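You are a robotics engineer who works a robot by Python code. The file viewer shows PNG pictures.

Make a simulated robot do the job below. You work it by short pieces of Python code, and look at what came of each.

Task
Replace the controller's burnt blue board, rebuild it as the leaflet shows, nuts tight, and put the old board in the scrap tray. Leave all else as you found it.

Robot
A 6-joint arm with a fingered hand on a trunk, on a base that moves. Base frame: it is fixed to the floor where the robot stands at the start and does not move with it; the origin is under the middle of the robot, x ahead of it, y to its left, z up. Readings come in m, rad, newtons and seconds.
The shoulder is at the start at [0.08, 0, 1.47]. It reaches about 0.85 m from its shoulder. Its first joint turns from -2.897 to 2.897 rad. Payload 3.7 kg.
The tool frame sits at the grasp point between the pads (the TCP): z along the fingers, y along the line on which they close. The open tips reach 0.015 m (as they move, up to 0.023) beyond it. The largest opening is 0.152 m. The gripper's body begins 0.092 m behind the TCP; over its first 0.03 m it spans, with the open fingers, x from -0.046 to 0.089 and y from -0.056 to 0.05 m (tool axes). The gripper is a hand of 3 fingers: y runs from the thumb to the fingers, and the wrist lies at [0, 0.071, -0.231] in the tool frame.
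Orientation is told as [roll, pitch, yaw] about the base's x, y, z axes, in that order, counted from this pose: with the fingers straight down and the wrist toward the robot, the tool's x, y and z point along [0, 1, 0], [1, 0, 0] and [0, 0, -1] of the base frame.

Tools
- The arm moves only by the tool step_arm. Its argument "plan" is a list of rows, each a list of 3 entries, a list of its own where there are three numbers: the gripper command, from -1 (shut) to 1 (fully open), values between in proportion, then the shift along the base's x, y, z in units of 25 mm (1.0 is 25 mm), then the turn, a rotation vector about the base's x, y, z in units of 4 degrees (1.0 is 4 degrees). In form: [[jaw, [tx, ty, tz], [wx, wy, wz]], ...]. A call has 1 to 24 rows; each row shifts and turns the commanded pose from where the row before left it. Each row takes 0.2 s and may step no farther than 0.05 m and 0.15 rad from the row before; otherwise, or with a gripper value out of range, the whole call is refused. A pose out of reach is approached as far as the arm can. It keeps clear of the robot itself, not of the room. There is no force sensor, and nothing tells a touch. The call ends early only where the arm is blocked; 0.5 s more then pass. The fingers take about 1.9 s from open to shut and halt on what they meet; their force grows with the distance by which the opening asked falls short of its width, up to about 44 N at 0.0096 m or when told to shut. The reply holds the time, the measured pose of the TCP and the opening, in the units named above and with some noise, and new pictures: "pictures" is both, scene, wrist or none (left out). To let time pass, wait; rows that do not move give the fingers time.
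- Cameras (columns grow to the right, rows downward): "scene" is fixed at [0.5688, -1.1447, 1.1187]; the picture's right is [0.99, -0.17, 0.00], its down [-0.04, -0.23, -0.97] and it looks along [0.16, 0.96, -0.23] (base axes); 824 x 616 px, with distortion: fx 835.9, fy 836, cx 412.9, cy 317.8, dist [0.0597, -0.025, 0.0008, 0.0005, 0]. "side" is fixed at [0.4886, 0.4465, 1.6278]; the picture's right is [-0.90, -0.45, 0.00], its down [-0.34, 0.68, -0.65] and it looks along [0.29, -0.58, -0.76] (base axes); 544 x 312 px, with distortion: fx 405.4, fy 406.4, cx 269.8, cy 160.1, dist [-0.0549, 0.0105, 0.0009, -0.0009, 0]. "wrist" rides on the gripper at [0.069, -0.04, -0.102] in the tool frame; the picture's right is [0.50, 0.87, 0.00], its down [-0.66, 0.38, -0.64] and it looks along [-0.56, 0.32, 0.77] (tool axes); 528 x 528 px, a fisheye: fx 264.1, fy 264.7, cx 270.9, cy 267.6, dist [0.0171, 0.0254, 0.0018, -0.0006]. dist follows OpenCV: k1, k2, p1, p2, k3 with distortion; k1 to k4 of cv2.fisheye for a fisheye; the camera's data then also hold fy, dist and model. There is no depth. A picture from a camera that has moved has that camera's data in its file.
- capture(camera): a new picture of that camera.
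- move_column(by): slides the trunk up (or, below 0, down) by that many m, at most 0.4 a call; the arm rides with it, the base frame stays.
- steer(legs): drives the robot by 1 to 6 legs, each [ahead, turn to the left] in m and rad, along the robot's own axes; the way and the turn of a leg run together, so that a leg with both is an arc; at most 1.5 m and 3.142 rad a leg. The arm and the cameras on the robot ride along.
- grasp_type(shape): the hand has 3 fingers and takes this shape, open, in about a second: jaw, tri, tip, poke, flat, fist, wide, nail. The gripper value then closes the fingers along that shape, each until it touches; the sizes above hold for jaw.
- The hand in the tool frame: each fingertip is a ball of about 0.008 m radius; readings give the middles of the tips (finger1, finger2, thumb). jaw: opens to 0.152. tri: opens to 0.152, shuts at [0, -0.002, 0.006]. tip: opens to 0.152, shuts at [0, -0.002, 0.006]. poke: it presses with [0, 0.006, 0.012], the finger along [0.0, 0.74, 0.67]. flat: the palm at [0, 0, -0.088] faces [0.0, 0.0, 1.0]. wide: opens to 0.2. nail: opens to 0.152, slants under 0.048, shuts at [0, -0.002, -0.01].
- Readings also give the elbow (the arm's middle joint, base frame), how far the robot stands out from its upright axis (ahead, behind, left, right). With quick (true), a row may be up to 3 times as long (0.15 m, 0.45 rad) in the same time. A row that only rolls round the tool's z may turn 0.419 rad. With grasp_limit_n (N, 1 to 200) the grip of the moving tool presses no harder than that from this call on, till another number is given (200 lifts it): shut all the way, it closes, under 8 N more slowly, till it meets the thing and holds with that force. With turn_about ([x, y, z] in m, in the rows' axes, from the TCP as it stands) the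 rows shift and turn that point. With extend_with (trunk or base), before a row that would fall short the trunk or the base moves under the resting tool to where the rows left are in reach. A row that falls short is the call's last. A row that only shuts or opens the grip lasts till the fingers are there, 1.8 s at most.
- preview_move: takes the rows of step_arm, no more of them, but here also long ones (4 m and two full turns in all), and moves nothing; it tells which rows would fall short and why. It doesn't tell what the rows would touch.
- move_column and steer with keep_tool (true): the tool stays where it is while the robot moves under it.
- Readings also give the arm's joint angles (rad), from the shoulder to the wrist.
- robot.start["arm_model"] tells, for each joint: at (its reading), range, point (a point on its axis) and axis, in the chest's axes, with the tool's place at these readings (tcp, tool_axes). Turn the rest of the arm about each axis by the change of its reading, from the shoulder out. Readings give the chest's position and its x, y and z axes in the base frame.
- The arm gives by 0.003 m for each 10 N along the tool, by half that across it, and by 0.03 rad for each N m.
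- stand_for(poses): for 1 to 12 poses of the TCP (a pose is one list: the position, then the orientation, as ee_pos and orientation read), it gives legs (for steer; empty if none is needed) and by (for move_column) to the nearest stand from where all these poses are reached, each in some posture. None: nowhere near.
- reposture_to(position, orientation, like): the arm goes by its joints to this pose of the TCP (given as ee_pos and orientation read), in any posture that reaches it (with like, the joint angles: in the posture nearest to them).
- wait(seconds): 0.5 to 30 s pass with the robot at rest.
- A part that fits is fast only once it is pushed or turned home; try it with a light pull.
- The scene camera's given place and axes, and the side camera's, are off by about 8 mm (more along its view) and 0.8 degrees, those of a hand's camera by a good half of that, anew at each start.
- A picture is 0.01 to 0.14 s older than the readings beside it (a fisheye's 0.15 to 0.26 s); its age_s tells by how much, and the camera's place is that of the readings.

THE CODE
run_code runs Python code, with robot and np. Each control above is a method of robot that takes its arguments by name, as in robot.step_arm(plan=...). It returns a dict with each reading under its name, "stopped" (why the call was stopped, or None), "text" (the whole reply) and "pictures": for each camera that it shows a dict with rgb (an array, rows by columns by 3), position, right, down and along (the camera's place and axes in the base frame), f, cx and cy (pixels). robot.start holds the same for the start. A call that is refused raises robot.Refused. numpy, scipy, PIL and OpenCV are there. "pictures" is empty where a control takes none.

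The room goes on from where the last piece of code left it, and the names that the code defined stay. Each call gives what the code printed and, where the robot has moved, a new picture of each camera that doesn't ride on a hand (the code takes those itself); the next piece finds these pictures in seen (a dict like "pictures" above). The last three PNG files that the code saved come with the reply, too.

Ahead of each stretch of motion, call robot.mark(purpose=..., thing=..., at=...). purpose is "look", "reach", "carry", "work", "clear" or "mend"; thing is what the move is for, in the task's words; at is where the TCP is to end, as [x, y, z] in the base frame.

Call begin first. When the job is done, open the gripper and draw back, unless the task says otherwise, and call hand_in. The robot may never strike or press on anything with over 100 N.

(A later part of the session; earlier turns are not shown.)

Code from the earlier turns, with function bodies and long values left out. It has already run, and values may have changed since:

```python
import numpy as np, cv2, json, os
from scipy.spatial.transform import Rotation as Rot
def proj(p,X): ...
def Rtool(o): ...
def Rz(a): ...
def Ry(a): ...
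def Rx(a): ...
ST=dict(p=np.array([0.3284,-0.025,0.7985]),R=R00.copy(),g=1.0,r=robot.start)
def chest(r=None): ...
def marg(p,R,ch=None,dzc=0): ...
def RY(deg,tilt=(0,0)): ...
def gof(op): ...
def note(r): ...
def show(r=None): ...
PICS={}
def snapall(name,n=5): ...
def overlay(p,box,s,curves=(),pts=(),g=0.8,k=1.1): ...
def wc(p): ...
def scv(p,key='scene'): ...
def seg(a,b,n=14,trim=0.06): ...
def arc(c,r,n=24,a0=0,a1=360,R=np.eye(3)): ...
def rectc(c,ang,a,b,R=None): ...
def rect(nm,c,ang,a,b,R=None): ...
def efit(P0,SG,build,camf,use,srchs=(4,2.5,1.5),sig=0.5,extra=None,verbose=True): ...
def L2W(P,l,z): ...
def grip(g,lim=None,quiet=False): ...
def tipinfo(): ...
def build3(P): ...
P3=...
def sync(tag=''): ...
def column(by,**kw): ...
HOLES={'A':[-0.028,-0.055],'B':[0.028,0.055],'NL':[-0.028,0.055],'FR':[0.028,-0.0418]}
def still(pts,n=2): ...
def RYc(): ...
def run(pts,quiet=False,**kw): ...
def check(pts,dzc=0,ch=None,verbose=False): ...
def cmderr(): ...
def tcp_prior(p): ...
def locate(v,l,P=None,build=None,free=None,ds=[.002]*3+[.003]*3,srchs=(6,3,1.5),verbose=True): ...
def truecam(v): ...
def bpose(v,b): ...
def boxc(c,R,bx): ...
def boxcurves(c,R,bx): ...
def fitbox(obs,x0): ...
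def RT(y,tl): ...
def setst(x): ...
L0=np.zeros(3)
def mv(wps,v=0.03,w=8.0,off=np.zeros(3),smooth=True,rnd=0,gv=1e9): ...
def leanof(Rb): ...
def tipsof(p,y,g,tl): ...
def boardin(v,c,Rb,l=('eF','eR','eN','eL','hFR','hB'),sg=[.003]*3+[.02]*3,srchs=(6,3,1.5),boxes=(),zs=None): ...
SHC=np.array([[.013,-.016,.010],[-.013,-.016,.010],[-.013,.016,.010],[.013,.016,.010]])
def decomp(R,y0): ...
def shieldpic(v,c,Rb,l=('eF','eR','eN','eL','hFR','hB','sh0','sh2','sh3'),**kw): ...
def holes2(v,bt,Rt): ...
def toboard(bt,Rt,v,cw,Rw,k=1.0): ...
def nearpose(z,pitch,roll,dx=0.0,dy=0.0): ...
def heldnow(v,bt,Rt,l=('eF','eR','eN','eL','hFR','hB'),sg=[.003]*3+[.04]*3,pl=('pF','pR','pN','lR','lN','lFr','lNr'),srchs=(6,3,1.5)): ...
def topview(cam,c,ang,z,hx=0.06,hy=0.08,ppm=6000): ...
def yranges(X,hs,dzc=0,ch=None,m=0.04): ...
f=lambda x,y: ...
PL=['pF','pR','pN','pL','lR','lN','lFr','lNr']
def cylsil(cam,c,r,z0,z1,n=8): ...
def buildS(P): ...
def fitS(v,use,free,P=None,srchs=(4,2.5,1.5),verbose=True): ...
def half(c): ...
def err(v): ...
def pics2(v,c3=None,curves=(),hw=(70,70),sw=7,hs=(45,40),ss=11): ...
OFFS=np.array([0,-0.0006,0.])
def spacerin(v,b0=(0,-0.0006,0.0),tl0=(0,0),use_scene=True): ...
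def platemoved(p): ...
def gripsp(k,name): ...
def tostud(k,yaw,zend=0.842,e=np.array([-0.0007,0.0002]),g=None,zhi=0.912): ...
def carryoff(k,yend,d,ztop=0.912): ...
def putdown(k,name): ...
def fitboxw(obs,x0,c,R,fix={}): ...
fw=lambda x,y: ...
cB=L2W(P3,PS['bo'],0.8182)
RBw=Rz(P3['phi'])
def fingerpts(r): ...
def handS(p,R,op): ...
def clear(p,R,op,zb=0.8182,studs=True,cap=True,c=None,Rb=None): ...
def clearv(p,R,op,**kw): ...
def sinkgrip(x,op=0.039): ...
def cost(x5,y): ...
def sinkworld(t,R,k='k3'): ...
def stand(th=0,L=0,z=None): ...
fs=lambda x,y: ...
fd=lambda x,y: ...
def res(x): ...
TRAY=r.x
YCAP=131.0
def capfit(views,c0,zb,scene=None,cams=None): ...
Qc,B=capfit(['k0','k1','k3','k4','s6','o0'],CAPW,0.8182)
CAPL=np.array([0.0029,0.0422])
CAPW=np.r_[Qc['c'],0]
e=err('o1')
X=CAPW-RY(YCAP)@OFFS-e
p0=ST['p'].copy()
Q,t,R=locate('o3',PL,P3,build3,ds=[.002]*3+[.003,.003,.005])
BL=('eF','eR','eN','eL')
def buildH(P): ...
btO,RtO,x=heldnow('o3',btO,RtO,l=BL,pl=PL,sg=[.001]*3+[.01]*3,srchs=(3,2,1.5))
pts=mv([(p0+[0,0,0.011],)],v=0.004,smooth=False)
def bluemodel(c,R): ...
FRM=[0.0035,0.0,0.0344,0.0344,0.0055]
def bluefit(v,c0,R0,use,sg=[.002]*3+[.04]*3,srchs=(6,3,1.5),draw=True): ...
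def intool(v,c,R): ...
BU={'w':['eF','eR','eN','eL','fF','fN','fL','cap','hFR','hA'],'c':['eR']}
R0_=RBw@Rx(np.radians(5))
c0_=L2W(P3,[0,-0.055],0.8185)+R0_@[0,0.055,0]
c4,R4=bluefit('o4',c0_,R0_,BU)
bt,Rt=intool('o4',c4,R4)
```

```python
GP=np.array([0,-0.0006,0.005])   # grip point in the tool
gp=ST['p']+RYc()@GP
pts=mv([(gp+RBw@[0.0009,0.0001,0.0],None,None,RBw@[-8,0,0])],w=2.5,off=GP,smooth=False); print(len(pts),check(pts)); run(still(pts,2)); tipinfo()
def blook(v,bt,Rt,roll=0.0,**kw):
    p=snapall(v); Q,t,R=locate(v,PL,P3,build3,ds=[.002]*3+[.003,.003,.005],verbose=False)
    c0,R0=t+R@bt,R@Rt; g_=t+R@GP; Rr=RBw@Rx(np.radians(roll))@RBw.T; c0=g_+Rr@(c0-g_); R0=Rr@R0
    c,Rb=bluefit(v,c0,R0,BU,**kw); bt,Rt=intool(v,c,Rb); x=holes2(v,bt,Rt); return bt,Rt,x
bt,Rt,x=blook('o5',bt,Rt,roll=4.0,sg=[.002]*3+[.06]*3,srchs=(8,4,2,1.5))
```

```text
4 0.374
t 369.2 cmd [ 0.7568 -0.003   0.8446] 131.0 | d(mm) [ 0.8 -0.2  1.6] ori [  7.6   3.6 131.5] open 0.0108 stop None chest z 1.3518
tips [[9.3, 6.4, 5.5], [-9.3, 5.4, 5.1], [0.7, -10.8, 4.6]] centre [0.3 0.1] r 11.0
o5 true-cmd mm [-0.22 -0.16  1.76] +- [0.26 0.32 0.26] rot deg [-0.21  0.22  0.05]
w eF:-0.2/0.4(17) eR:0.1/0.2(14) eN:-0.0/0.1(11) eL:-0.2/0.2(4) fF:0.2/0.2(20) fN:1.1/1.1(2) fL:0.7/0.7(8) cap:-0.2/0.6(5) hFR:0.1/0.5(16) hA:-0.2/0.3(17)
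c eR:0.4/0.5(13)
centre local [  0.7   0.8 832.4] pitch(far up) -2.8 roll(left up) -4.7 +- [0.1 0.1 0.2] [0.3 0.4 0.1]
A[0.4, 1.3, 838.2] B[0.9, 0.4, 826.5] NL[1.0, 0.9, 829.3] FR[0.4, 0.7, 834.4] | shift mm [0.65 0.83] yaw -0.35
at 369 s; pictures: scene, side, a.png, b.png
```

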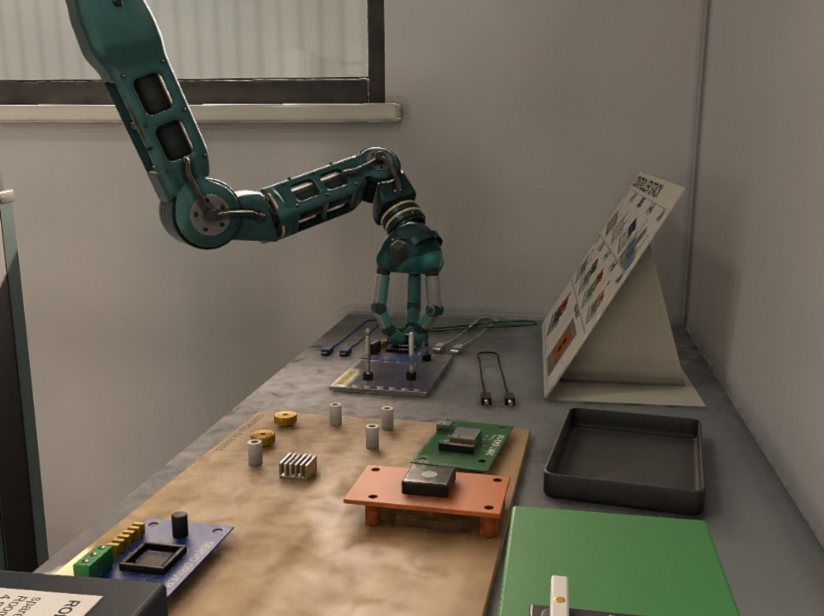

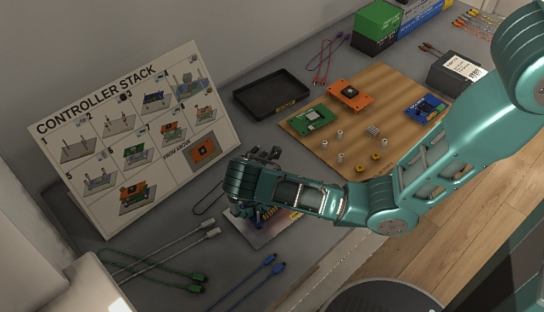

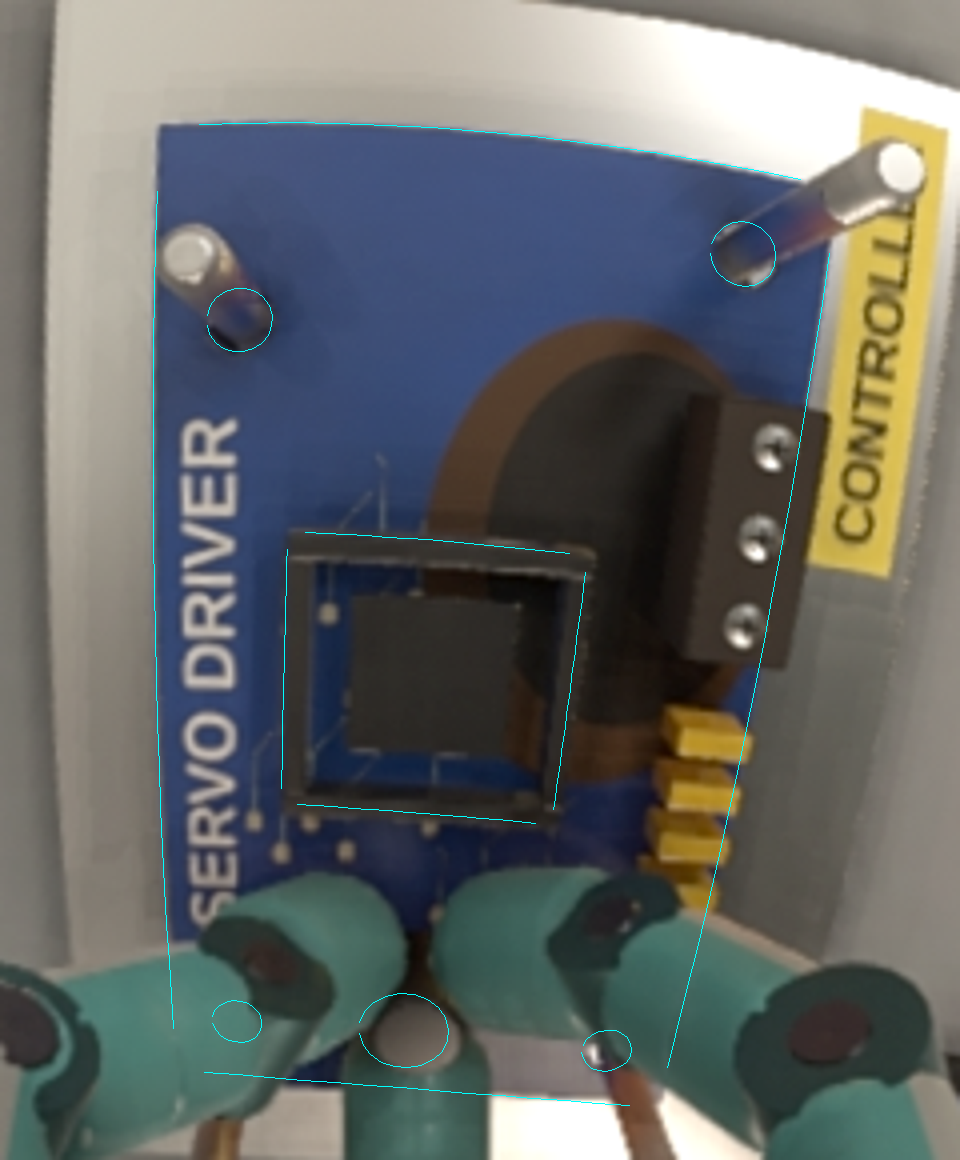

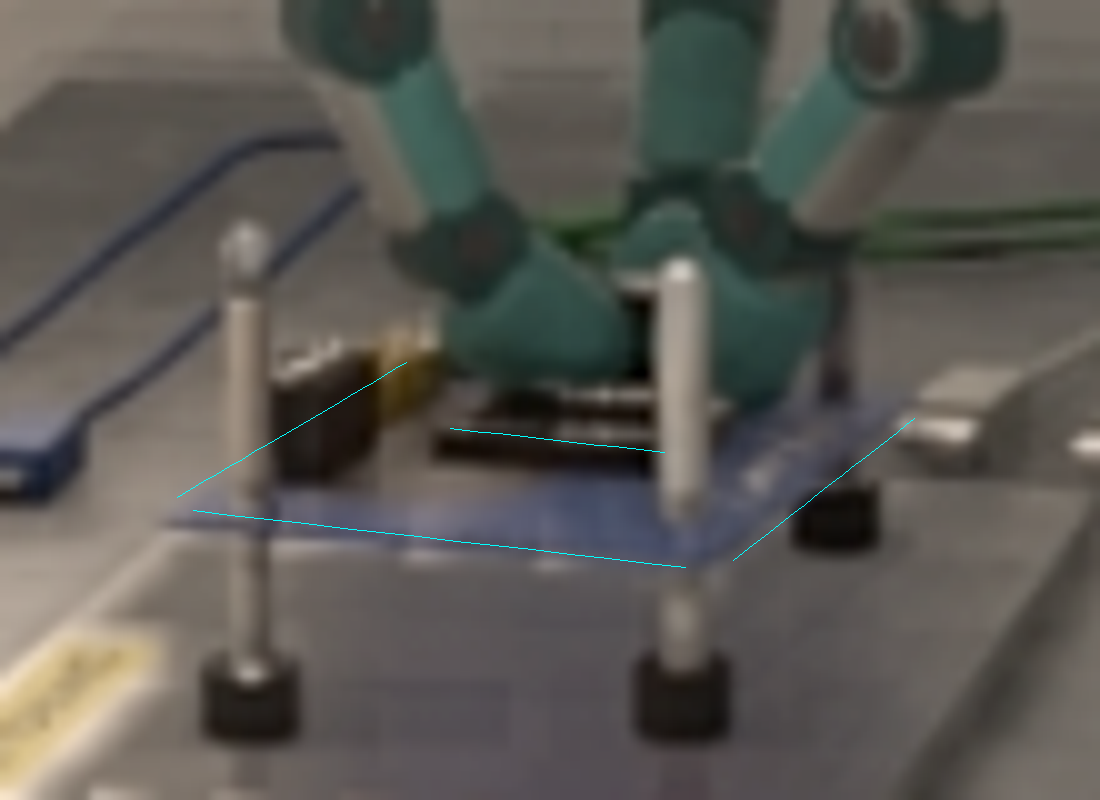

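```python
MB=dict(fr=np.array([0.0035,0.0,0.0344,0.0344]),fh=0.0055,ch=np.array([0.0035,0.0,0.021,0.021]),chh=0.001,te=np.array([-0.0305,-0.0215,0.013,0.030]),th=0.012,cp=CAPL.copy(),cph=0.018,cr=0.0056,rb=0.0037)
def bluemodel(c,R,M=None):
    M=M or MB; B=rect('e',c,0,0.076,0.130,R=R)
    for k,h in HOLES.items(): B['h'+k]=arc(c+R@np.r_[h,0],M['rb'],20,R=R)
    for nm,a,h in(('f','fr','fh'),('c','ch','chh'),('t','te','th')): B.update(rect(nm,c+R@np.r_[M[a][:2],M[h]],0,M[a][2],M[a][3],R=R))
    B['cap']=arc(c+R@np.r_[M['cp'],M['cph']],M['cr'],20,R=R)
    B.update(rect('u',c+R@[0,0,-0.0016],0,0.076,0.130,R=R))
    for k in B:
        if k[0] in 'fct' and k!='cap': B[k]=(B[k][0][::2],B[k][1][::2])
    return B
vs=['o0','o1','o2','k4']; cams={v:truecam(v) for v in vs}
P0=dict(MB); P0.update(d=np.zeros(3))
def bld(P): return bluemodel(cB+RBw@np.r_[P['d'][:2],0],RBw@Rz(P['d'][2]),P)
LL=['eF','eR','eN','eL','fF','fN','fL','cF','cR','cN','cL','tF','tR','tN','tL','cap']
Q,S=efit(P0,dict(d=[.001,.001,.01],fr=0.0007,fh=0.0007,ch=0.001,chh=0.0005,te=0.001,th=0.001,cp=0.0005,cph=0.0005,cr=0.0003),bld,lambda P,k:cams[k],{v:LL if v!='k4' else['eF','eR','eN','eL','tF','tR','tN','cap'] for v in vs},srchs=(3,2,1.5))
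for k in list(MB)+['d']: print(k,np.round(Q[k]*1000,2),end='; ')
MB.update({k:Q[k] for k in MB}); B=bld(Q)
overlay(cams['o2'],(170,0,410,290),4,[B[k][0] for k in LL]).save('c.png')
BU={'w':['eF','eR','eN','eL','fF','fN','fL','cF','cR','cN','cL','tF','tR','tN','tL','hFR','hA'],'c':['eR']}
print()
c4,R4=bluefit('o4',c4,R4,BU,sg=[.001]*3+[.02]*3,srchs=(3,2,1.5),draw=False); bt,Rt=intool('o4',c4,R4); holes2('o4',bt,Rt)
t,R=PICS['o5']['pose']; c5,R5=bluefit('o5',t+R@bt,R@Rt,BU,sg=[.001]*3+[.02]*3,srchs=(4,2,1.5)); bt,Rt=intool('o5',c5,R5); x=holes2('o5',bt,Rt)
```

```text
o0 eF:0.1/0.2(20) eR:0.3/0.3(14) eN:0.1/1.0(19) eL:-0.6/0.6(14) fF:0.0/0.1(10) fN:-0.1/0.1(10) fL:-0.4/0.8(7) cF:-0.0/0.1(10) cR:1.0/1.0(6) cN:-0.0/0.8(9) cL:0.2/0.4(7) tF:0.2/0.2(10) tR:0.4/0.4(7) tN:-0.2/0.2(10) tL:-0.3/0.3(6) cap:0.1/0.2(18)
o1 eF:0.1/0.1(15) eR:-0.1/0.1(14) eN:0.2/0.4(10) eL:0.0/0.0(5) fF:0.0/0.2(10) fN:0.1/0.1(9) fL:-0.0/0.1(7) cF:-0.1/0.2(10) cR:0.2/0.2(7) cN:-0.1/0.3(8) cL:-0.0/0.3(7) tF:-0.1/0.2(10) tR:0.1/0.3(6) tN:-0.0/0.1(10) tL:-0.1/0.2(7) cap:0.4/0.5(15)
o2 eF:-0.0/0.1(15) eR:-0.3/0.3(14) eN:0.1/0.4(10) eL:-0.1/0.2(8) fF:0.1/0.2(10) fN:0.0/0.3(9) fL:0.2/0.2(7) cF:0.1/0.3(10) cR:-0.8/0.8(7) cN:-0.5/0.5(5) cL:-0.5/0.5(7) tF:-0.0/0.1(10) tR:-0.2/0.2(7) tN:0.0/0.0(10) tL:0.2/0.2(6) cap:-0.5/0.6(12)
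k4 eF:-0.3/0.4(13) eR:-0.1/0.3(14) eN:-0.1/0.2(8) eL:-0.1/0.1(9) tR:-0.7/0.7(1) cap:-0.0/0.5(18)
fr [ 3.95 -0.01 35.31 34.4 ]; fh 5.87; ch [ 3.82  0.38 20.21 20.41]; chh 0.97; te [-30.13 -22.97  12.57  30.34]; th 12.83; cp [ 2.85 42.17]; cph 18.15; cr 5.85; rb 3.7; d [-0.67  0.79  0.88]; 
w eF:0.1/0.1(17) eR:0.1/0.2(14) eN:0.0/0.4(12) eL:-0.1/0.1(6) fF:0.2/0.3(10) fN:0.1/0.4(10) fL:-0.1/0.2(7) cF:-0.1/0.2(10) cR:-0.5/0.7(7) cN:-0.3/0.4(7) cL:-0.3/0.4(7) tF:-0.1/0.1(10) tR:-0.2/0.2(7) tN:0.0/0.0(10) tL:-0.0/0.2(7) hFR:0.0/0.2(16) hA:-0.0/0.4(16)
c eR:0.2/0.2(14)
centre local [ -0.7   1.  824. ] pitch(far up) 0.9 roll(left up) 4.8 +- [0.1 0.1 0.2] [0.2 0.3 0.1]
A[-0.6, 1.2, 818.9] B[-0.8, 0.8, 829.0] NL[-0.8, 0.8, 828.1] FR[-0.6, 1.2, 820.9] | shift mm [-0.69  1.03] yaw 0.05
w eF:0.0/0.1(16) eR:0.1/0.1(14) eN:0.2/0.3(13) eL:-0.1/0.1(5) fF:-0.0/0.2(10) fN:0.1/0.2(9) fL:0.2/0.2(6) cF:0.1/0.1(10) cR:-0.0/0.2(7) cN:-0.0/0.1(5) cL:-0.4/0.7(7) tF:-0.1/0.2(10) tR:-0.3/0.4(7) tN:-0.0/0.0(10) tL:0.2/0.2(7) hFR:0.1/0.3(16) hA:0.0/0.2(16)
c eR:0.8/0.8(14)
centre local [ -0.1   0.9 832.8] pitch(far up) 0.2 roll(left up) -4.4 +- [0.1 0.1 0.2] [0.2 0.3 0.1]
A[-0.0, 1.1, 836.9] B[-0.1, 0.8, 828.8] NL[-0.1, 0.7, 828.6] FR[-0.0, 1.0, 836.1] | shift mm [-0.06  0.91] yaw 0.01
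at 369 s; pictures: c.png, a.png, b.png
```

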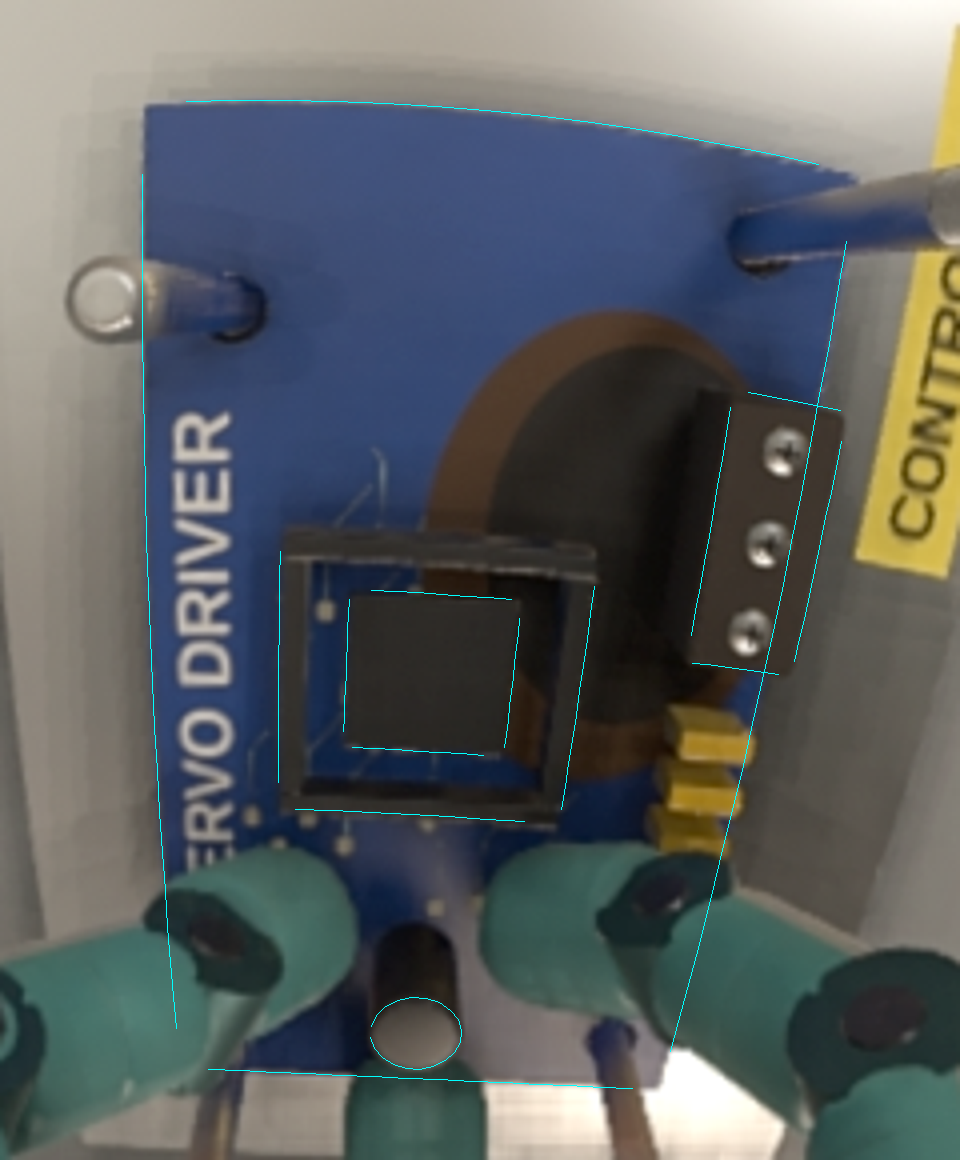

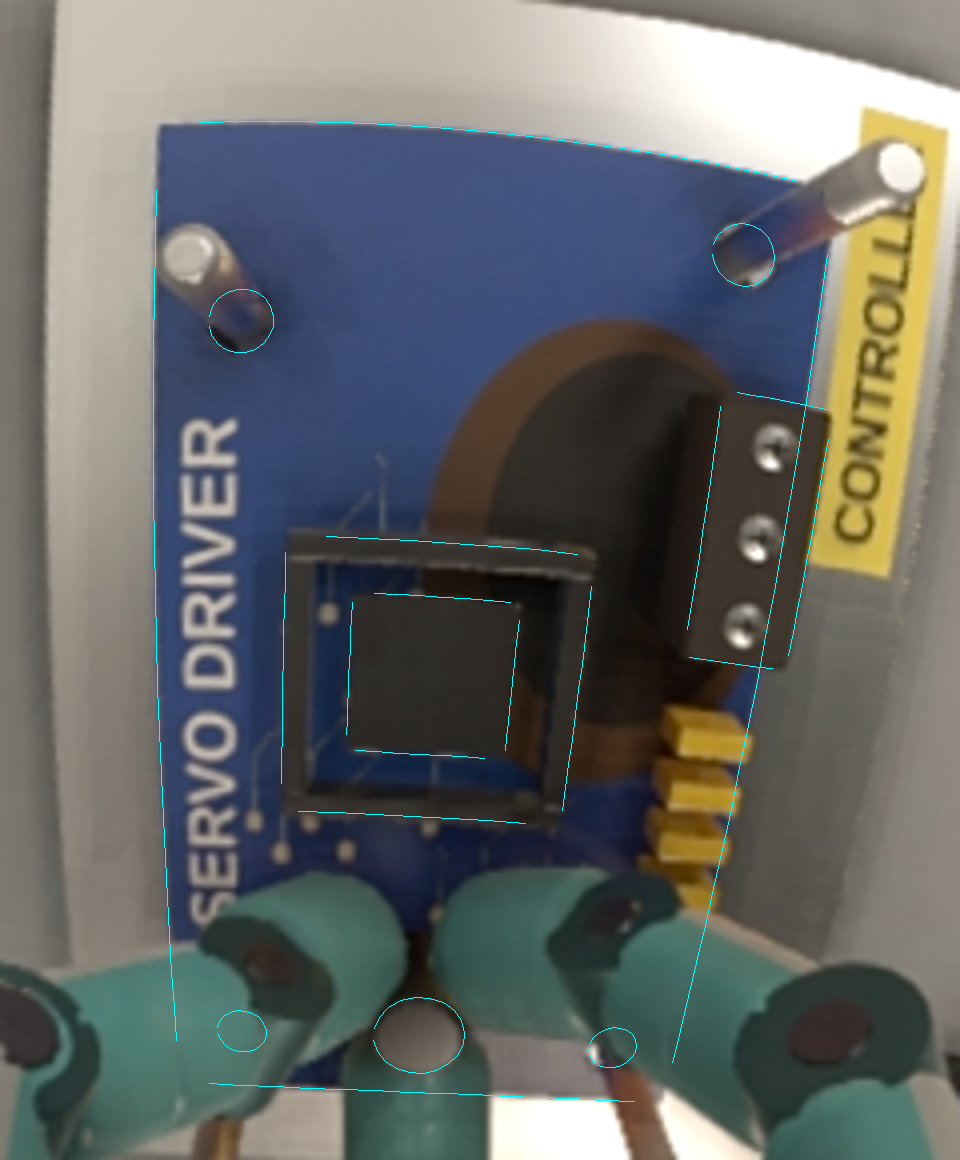

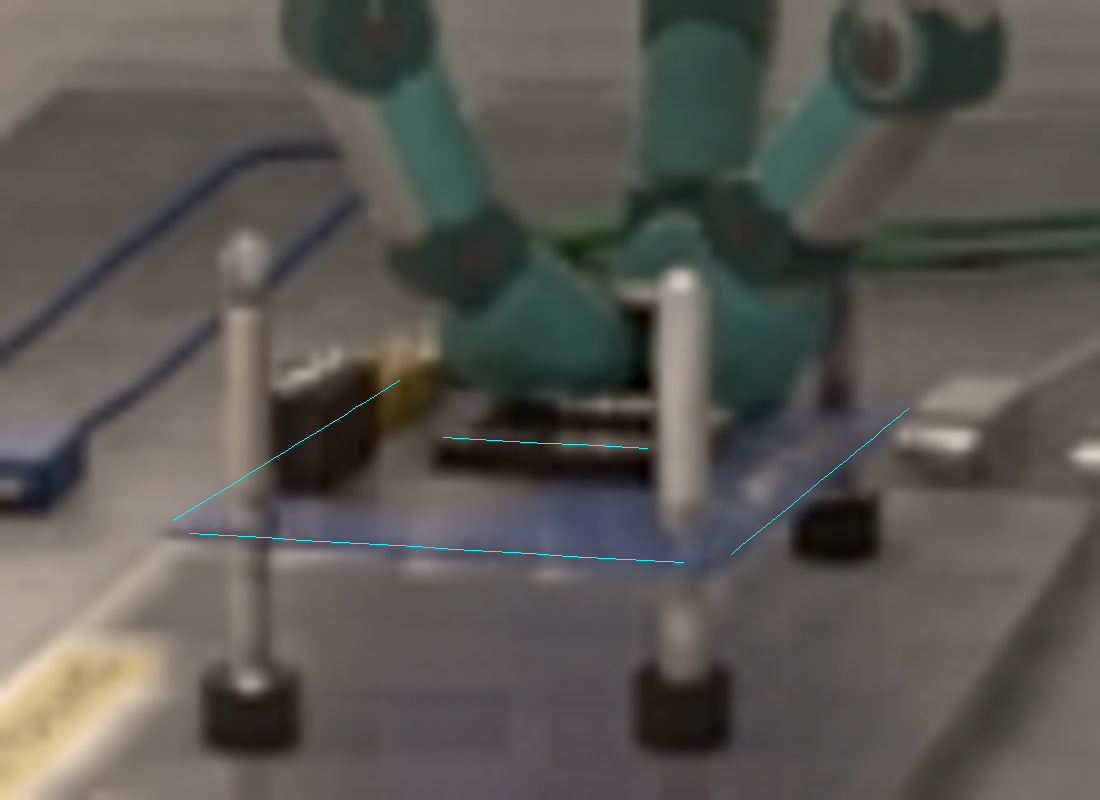

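```python
def blook(v,bt,Rt,sg=[.001]*3+[.025]*3,srchs=(5,2.5,1.5),use=None):
    p=snapall(v); Q,t,R=locate(v,PL,P3,build3,ds=[.002]*3+[.003,.003,.005],verbose=False)
    c,Rb=bluefit(v,t+R@bt,R@Rt,use or BU,sg=sg,srchs=srchs); bt,Rt=intool(v,c,Rb); x=holes2(v,bt,Rt); return bt,Rt,x
pa,ya,la=toboard(bt,Rt,'o5',L2W(P3,[0,0],0.837),RBw)
pts=mv([(pa,ya,None,la,0.005),(pa+[0,0,0.017],None,None,None,0.005)],w=2,smooth=False); print(len(pts),pa-ST['p'],ya,la); run(still(pts,2))
bt,Rt,x=blook('o6',bt,Rt)
```

```text
6 [-0.0007 -0.002   0.0073] 131.0013387217429 [-3.305   1.5539  0.    ]
t 371.3 cmd [ 0.7561 -0.005   0.869 ] 131.0 | d(mm) [-0.1  0.1  1.4] ori [  3.7   1.4 131.2] open 0.0108 stop None chest z 1.3518
o6 true-cmd mm [-0.59 -0.15  1.89] +- [0.31 0.33 0.35] rot deg [-0.09  0.18  0.2 ]
w eF:-0.1/0.1(17) eR:-0.1/0.1(14) eN:0.1/0.5(13) eL:0.0/0.5(5) fF:0.3/0.4(10) fN:0.1/0.1(8) fL:0.1/0.3(7) cF:-0.2/0.2(10) cR:-0.1/0.4(7) cN:-0.1/0.6(5) cL:-0.4/0.6(7) tF:-0.0/0.1(10) tR:-0.2/0.4(7) tN:-0.0/0.1(10) tL:-0.1/0.2(7) hFR:0.2/0.3(18) hA:0.0/0.4(20)
c eR:0.0/0.2(14)
centre local [ -0.6  -0.  854.6] pitch(far up) -0.3 roll(left up) -0.4 +- [0.1 0.1 0.2] [0.3 0.3 0.1]
A[-0.8, 0.1, 855.1] B[-0.4, -0.1, 854.1] NL[-0.4, 0.1, 854.4] FR[-0.8, -0.1, 854.8] | shift mm [-0.59 -0.  ] yaw -0.24
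at 371 s; pictures: scene, side, a.png, b.png
```

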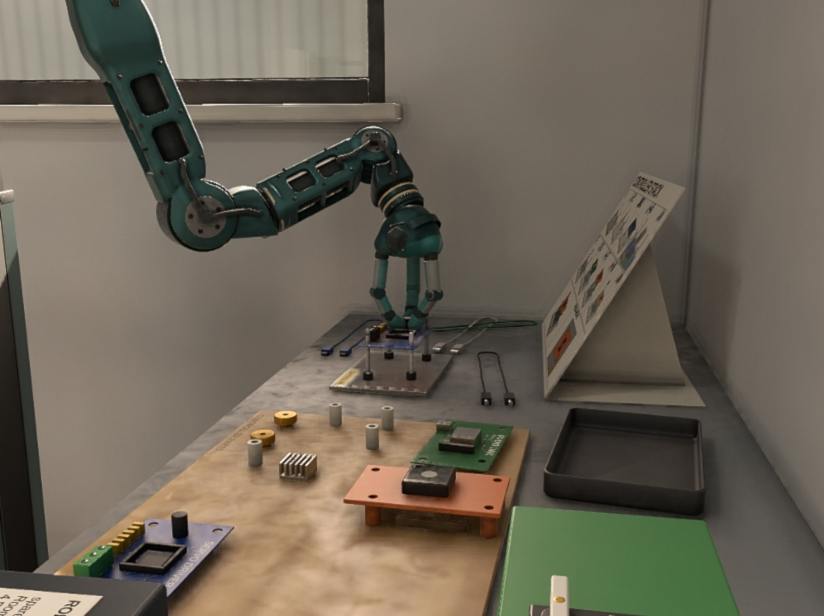

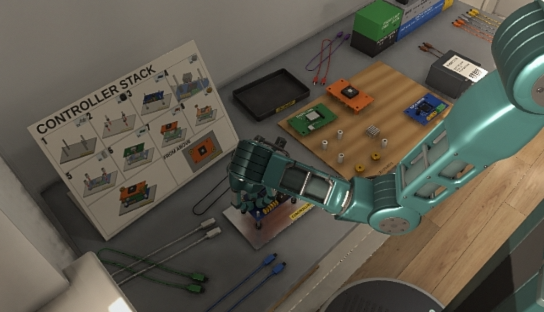

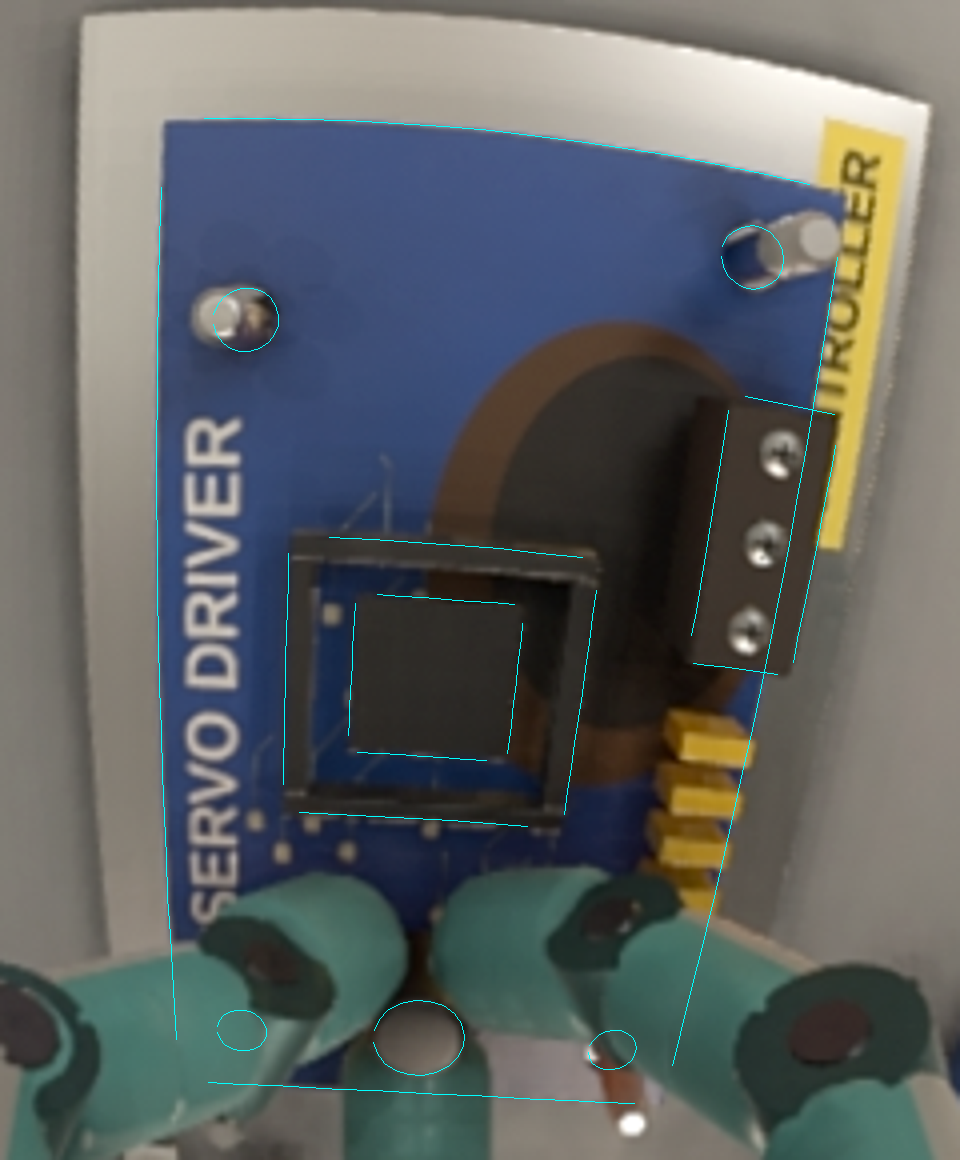

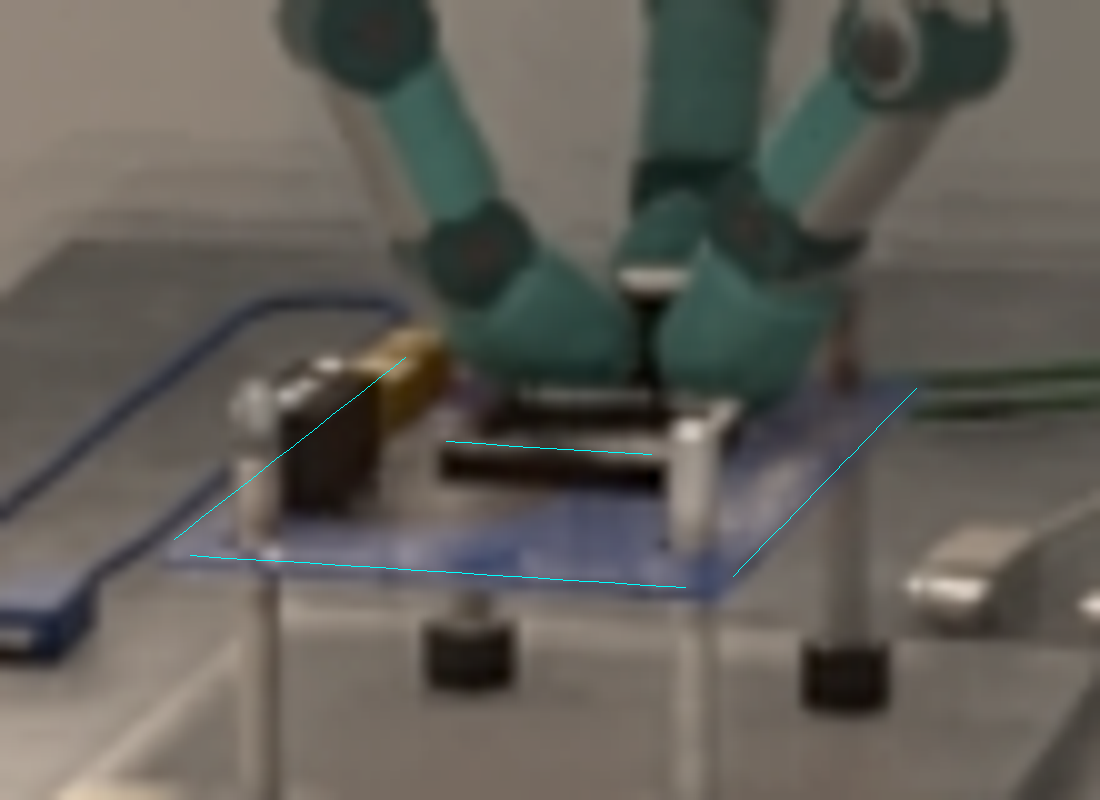

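```python
pa,ya,la=toboard(bt,Rt,'o6',L2W(P3,[0,0],0.860),RBw)
pts=mv([(pa,ya,None,la,0.005),(pa+[0,0,0.022],None,None,None,0.0055),(pa+[0,0,0.036],None,None,None,0.008)],w=2,smooth=False); print(len(pts),check(pts)); run(still(pts,2))
bt,Rt,x=blook('o7',bt,Rt,use={'w':BU['w']+['hNL'],'c':['eR']}); platemoved(PICS['o7'])
TR=np.array([TRAY[0],TRAY[1],0]); TPHI=TRAY[3]
def traypose(dy,ln,z,off=(-0.008,0.010)):
    Rw=Rz(TPHI)@Ry(-np.radians(ln))@Rz(np.radians(dy)); return toboard(bt,Rt,'o7',TR+Rz(TPHI)@np.r_[off,z],Rw,k=0)
for dy,ln in((0,0),(8,0),(12,0),(8,3),(12,3),(8,6)):
    o=[]
    for zc,z in((1.352,0.89),(1.352,0.87),(1.28,0.808)):
        p_,y_,l_=traypose(dy,ln,z); o.append(marg(p_,RT(y_,l_),stand(-35,0,zc))[1])
    print(dy,ln,np.round(o,2),np.round(p_,3),round(y_))
```

```text
7 0.227
t 373.6 cmd [ 0.7564 -0.0052  0.9107] 131.2 | d(mm) [-1.3 -0.1  1.2] ori [  3.4   1.7 131.3] open 0.0108 stop None chest z 1.3518
o7 true-cmd mm [-0.76 -0.72 -1.48] +- [0.4  0.43 0.54] rot deg [-0.29  0.18  0.14]
w eF:-0.1/0.1(17) eR:-0.2/0.2(14) eN:0.0/0.1(13) eL:-0.1/0.3(6) fF:0.3/0.3(10) fN:0.1/0.2(10) fL:0.0/0.2(7) cF:-0.1/0.2(10) cR:0.3/0.5(7) cN:0.1/0.6(6) cL:0.4/0.6(7) tF:-0.1/0.1(10) tR:-0.4/0.4(7) tN:-0.0/0.1(10) tL:-0.0/0.0(6) hFR:0.1/0.1(20) hA:-0.0/0.1(20) hNL:0.8/0.8(3)
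c eR:0.0/0.7(13)
centre local [ -0.   -0.6 892.7] pitch(far up) 0.0 roll(left up) -0.3 +- [0.1 0.1 0.2] [0.2 0.3 0.1]
A[-0.3, -0.5, 893.0] B[0.3, -0.8, 892.4] NL[0.3, -0.5, 892.4] FR[-0.2, -0.7, 893.0] | shift mm [-0.   -0.61] yaw -0.29
plate shift px (scene) [ 0.8  -0.09] [1.59 0.14]
0 0 [-0.04 -0.11 -0.07] [ 0.933 -0.358  0.825] 127
8 0 [0.09 0.01 0.05] [ 0.928 -0.356  0.825] 135
12 0 [0.14 0.06 0.1 ] [ 0.925 -0.355  0.825] 139
8 3 [0.19 0.11 0.15] [ 0.927 -0.355  0.825] 135
12 3 [0.24 0.16 0.2 ] [ 0.924 -0.354  0.824] 139
8 6 [0.29 0.21 0.25] [ 0.926 -0.355  0.824] 135
at 374 s; pictures: scene, side, a.png, b.png
```

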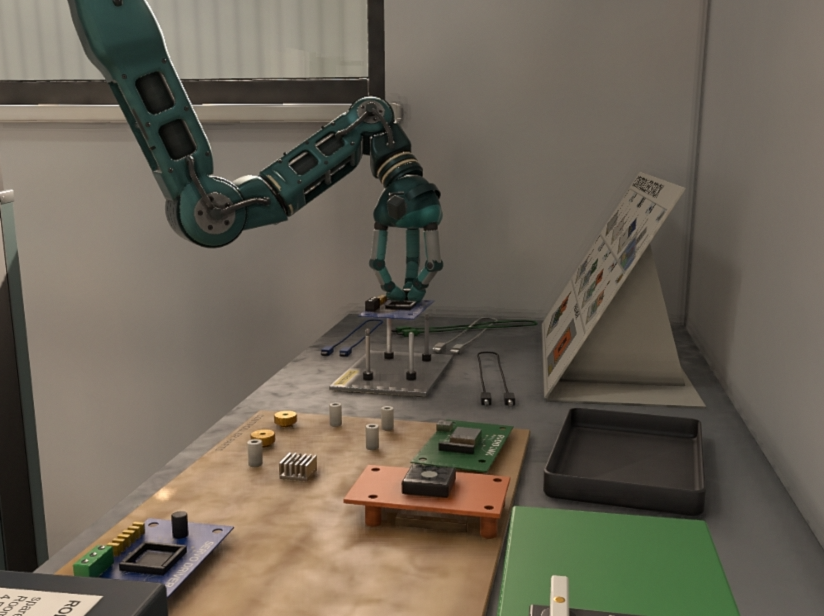

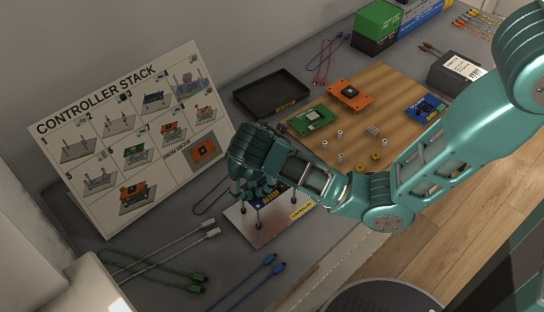

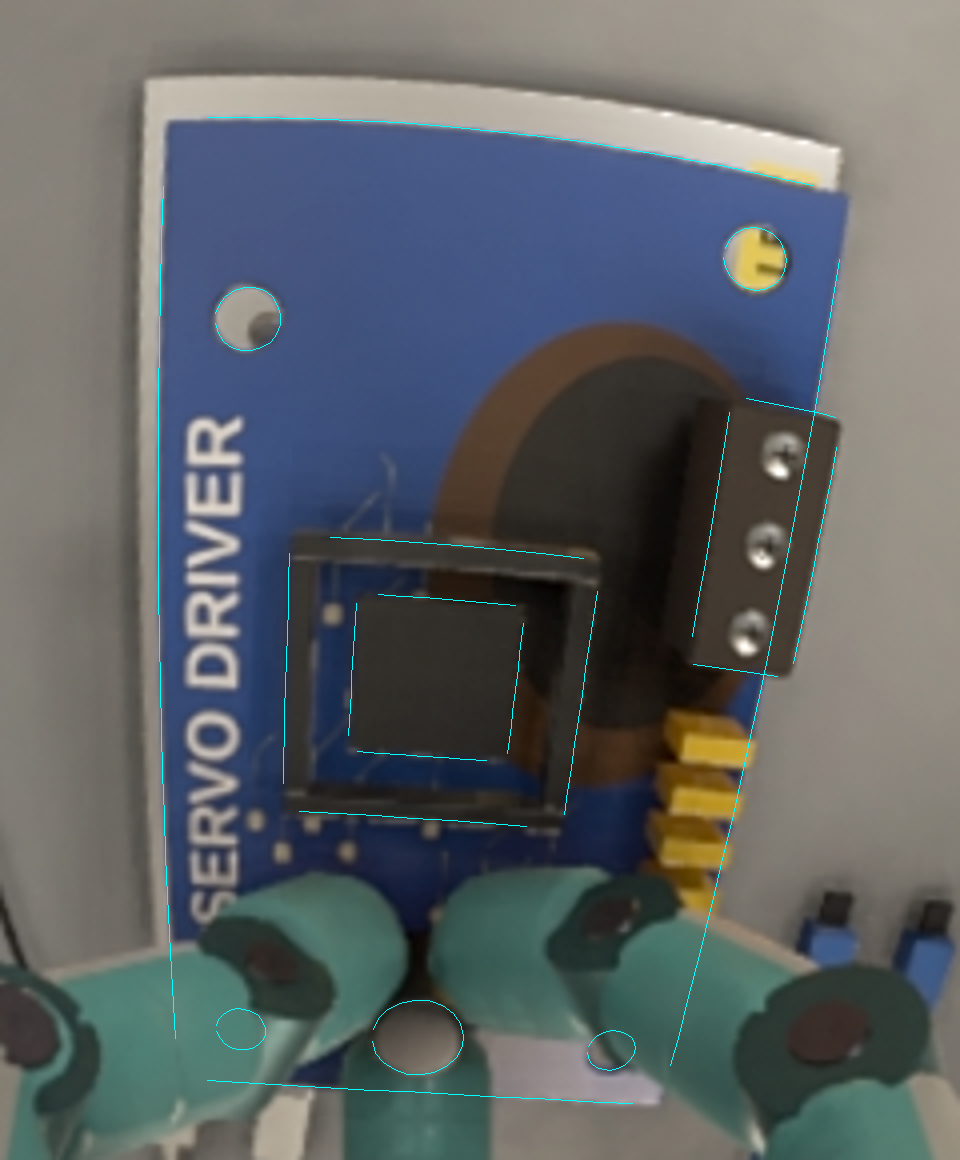

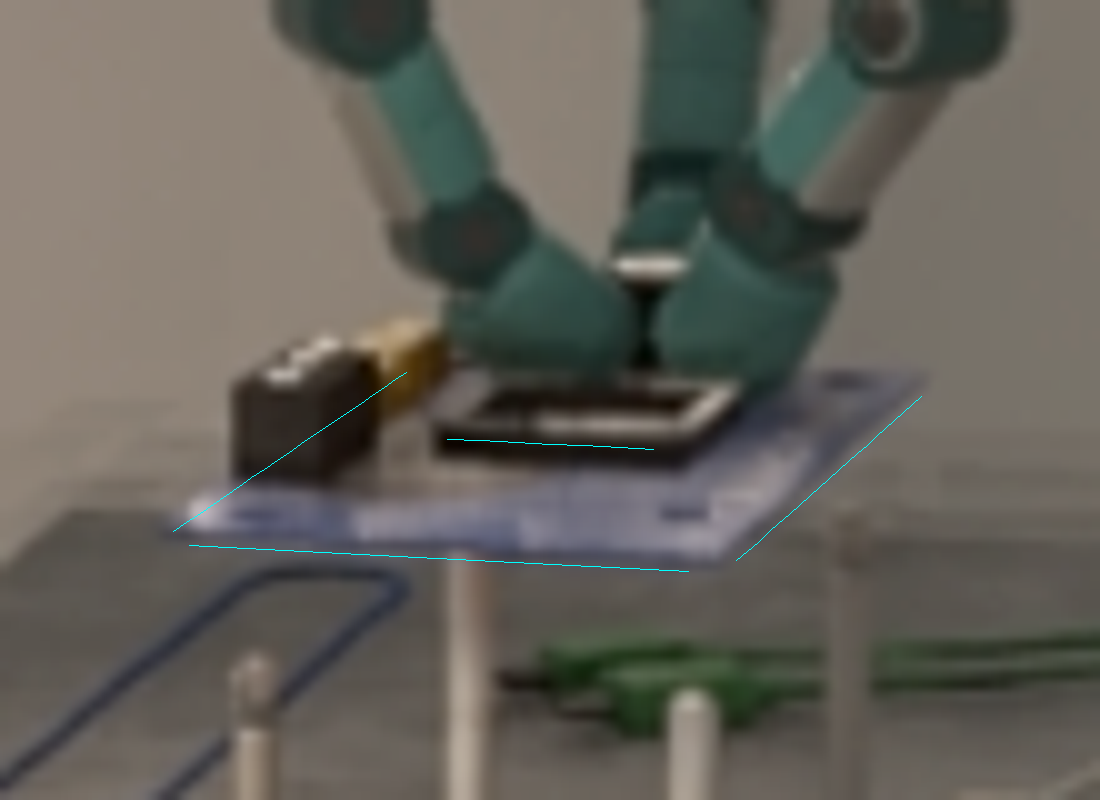

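```python
def afterbase(r,ch0):
    note(r); c,Rc=chest(); dh=np.arctan2(Rc[1,0],Rc[0,0])-np.arctan2(ch0[1][1,0],ch0[1][0,0])
    ST['p']=c+Rz(dh)@(ST['p']-ch0[0]); ST['yaw']+=np.degrees(dh); ST['tilt']=Rz(dh)@ST['tilt']
def syncfull():
    y,l=decomp(Rtool(ST['r']['orientation']),ST['yaw']); ST['yaw']+=(y-ST['yaw'])*0.7
    e=cmderr(); ST['p']=ST['p']+e; print('syncfull',np.round(e*1000,1),round(ST['yaw'],2))
ch0=chest(); r=robot.steer(legs=[[0.0,float(np.radians(-35))]]); afterbase(r,ch0); print(r['stopped'],r['clock'],r['robot x, y, heading'],r['chest position']); syncfull(); show()
ph,yh,lh=traypose(10,2,0.890)
pts=mv([(ph,yh,None,lh,0.03)],w=6); print(len(pts),check(pts)); assert check(pts)>0.02
run(still(pts,2)); sync('tray'); show()
p=snapall('o8'); t,R=tcp_prior(p)
c8,R8=bluefit('o8',t+R@bt,R@Rt,{'w':BU['w']},sg=[.001]*3+[.025]*3,srchs=(5,2.5,1.5),draw=False)
rim=np.array(rectc(TRAY[:3],TRAY[3],TRAY[4],TRAY[5])*2)[:5]; rim=np.concatenate([np.linspace(rim[i],rim[i+1],10) for i in range(4)])
foot=np.array(rectc(c8,0,0.076,0.13,R8)*2)[:5]; foot[:,2]=0.825; foot=np.concatenate([np.linspace(foot[i],foot[i+1],10) for i in range(4)])
overlay(wc(p),(60,0,480,400),2,[rim]).save('a.png'); overlay(scv(p),(500,280,740,540),4,[rim,(foot,(255,255,0))]).save('b.png')
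```

```text
None 376.3 [0.2942, -0.0474, -0.629] [0.2951, -0.0507, 1.3518]
syncfull [ 0.3  0.1 -0.7] 96.27
t 376.3 cmd [ 0.6988 -0.279   0.91  ] 96.3 | d(mm) [0.4 1.2 0.6] ori [ 3.4  1.6 96.4] open 0.0112 stop None chest z 1.3518
9 0.186
t 379.0 cmd [ 0.926  -0.3548  0.9065] 137.3 | d(mm) [-0.7 -0.1 -0. ] ori [  2.8   3.4 137.5] open 0.0111 stop None chest z 1.3515
t 379.0 cmd [ 0.926  -0.3548  0.9065] 137.3 | d(mm) [-0.7 -0.1 -0. ] ori [  2.8   3.4 137.5] open 0.0111 stop None chest z 1.3515
w eF:0.1/0.1(17) eR:-0.1/0.1(14) eN:0.2/0.3(13) eL:-0.1/0.2(4) fF:-0.2/0.2(10) fN:-0.0/0.3(8) fL:1.0/1.0(7) cF:0.0/0.3(10) cR:-0.8/0.8(7) cN:0.0/0.3(10) cL:-0.3/0.3(7) tF:0.2/0.2(10) tR:-0.2/0.2(6) tN:-0.1/0.1(10) tL:-0.3/0.3(6) hFR:0.2/0.3(20) hA:0.3/0.3(20)
centre local [ 295.9 -257.5  890.7] pitch(far up) 2.1 roll(left up) -1.4 +- [0.1 0.1 0.2] [0.2 0.4 0.1]
at 379 s; pictures: scene, side, a.png, b.png
```

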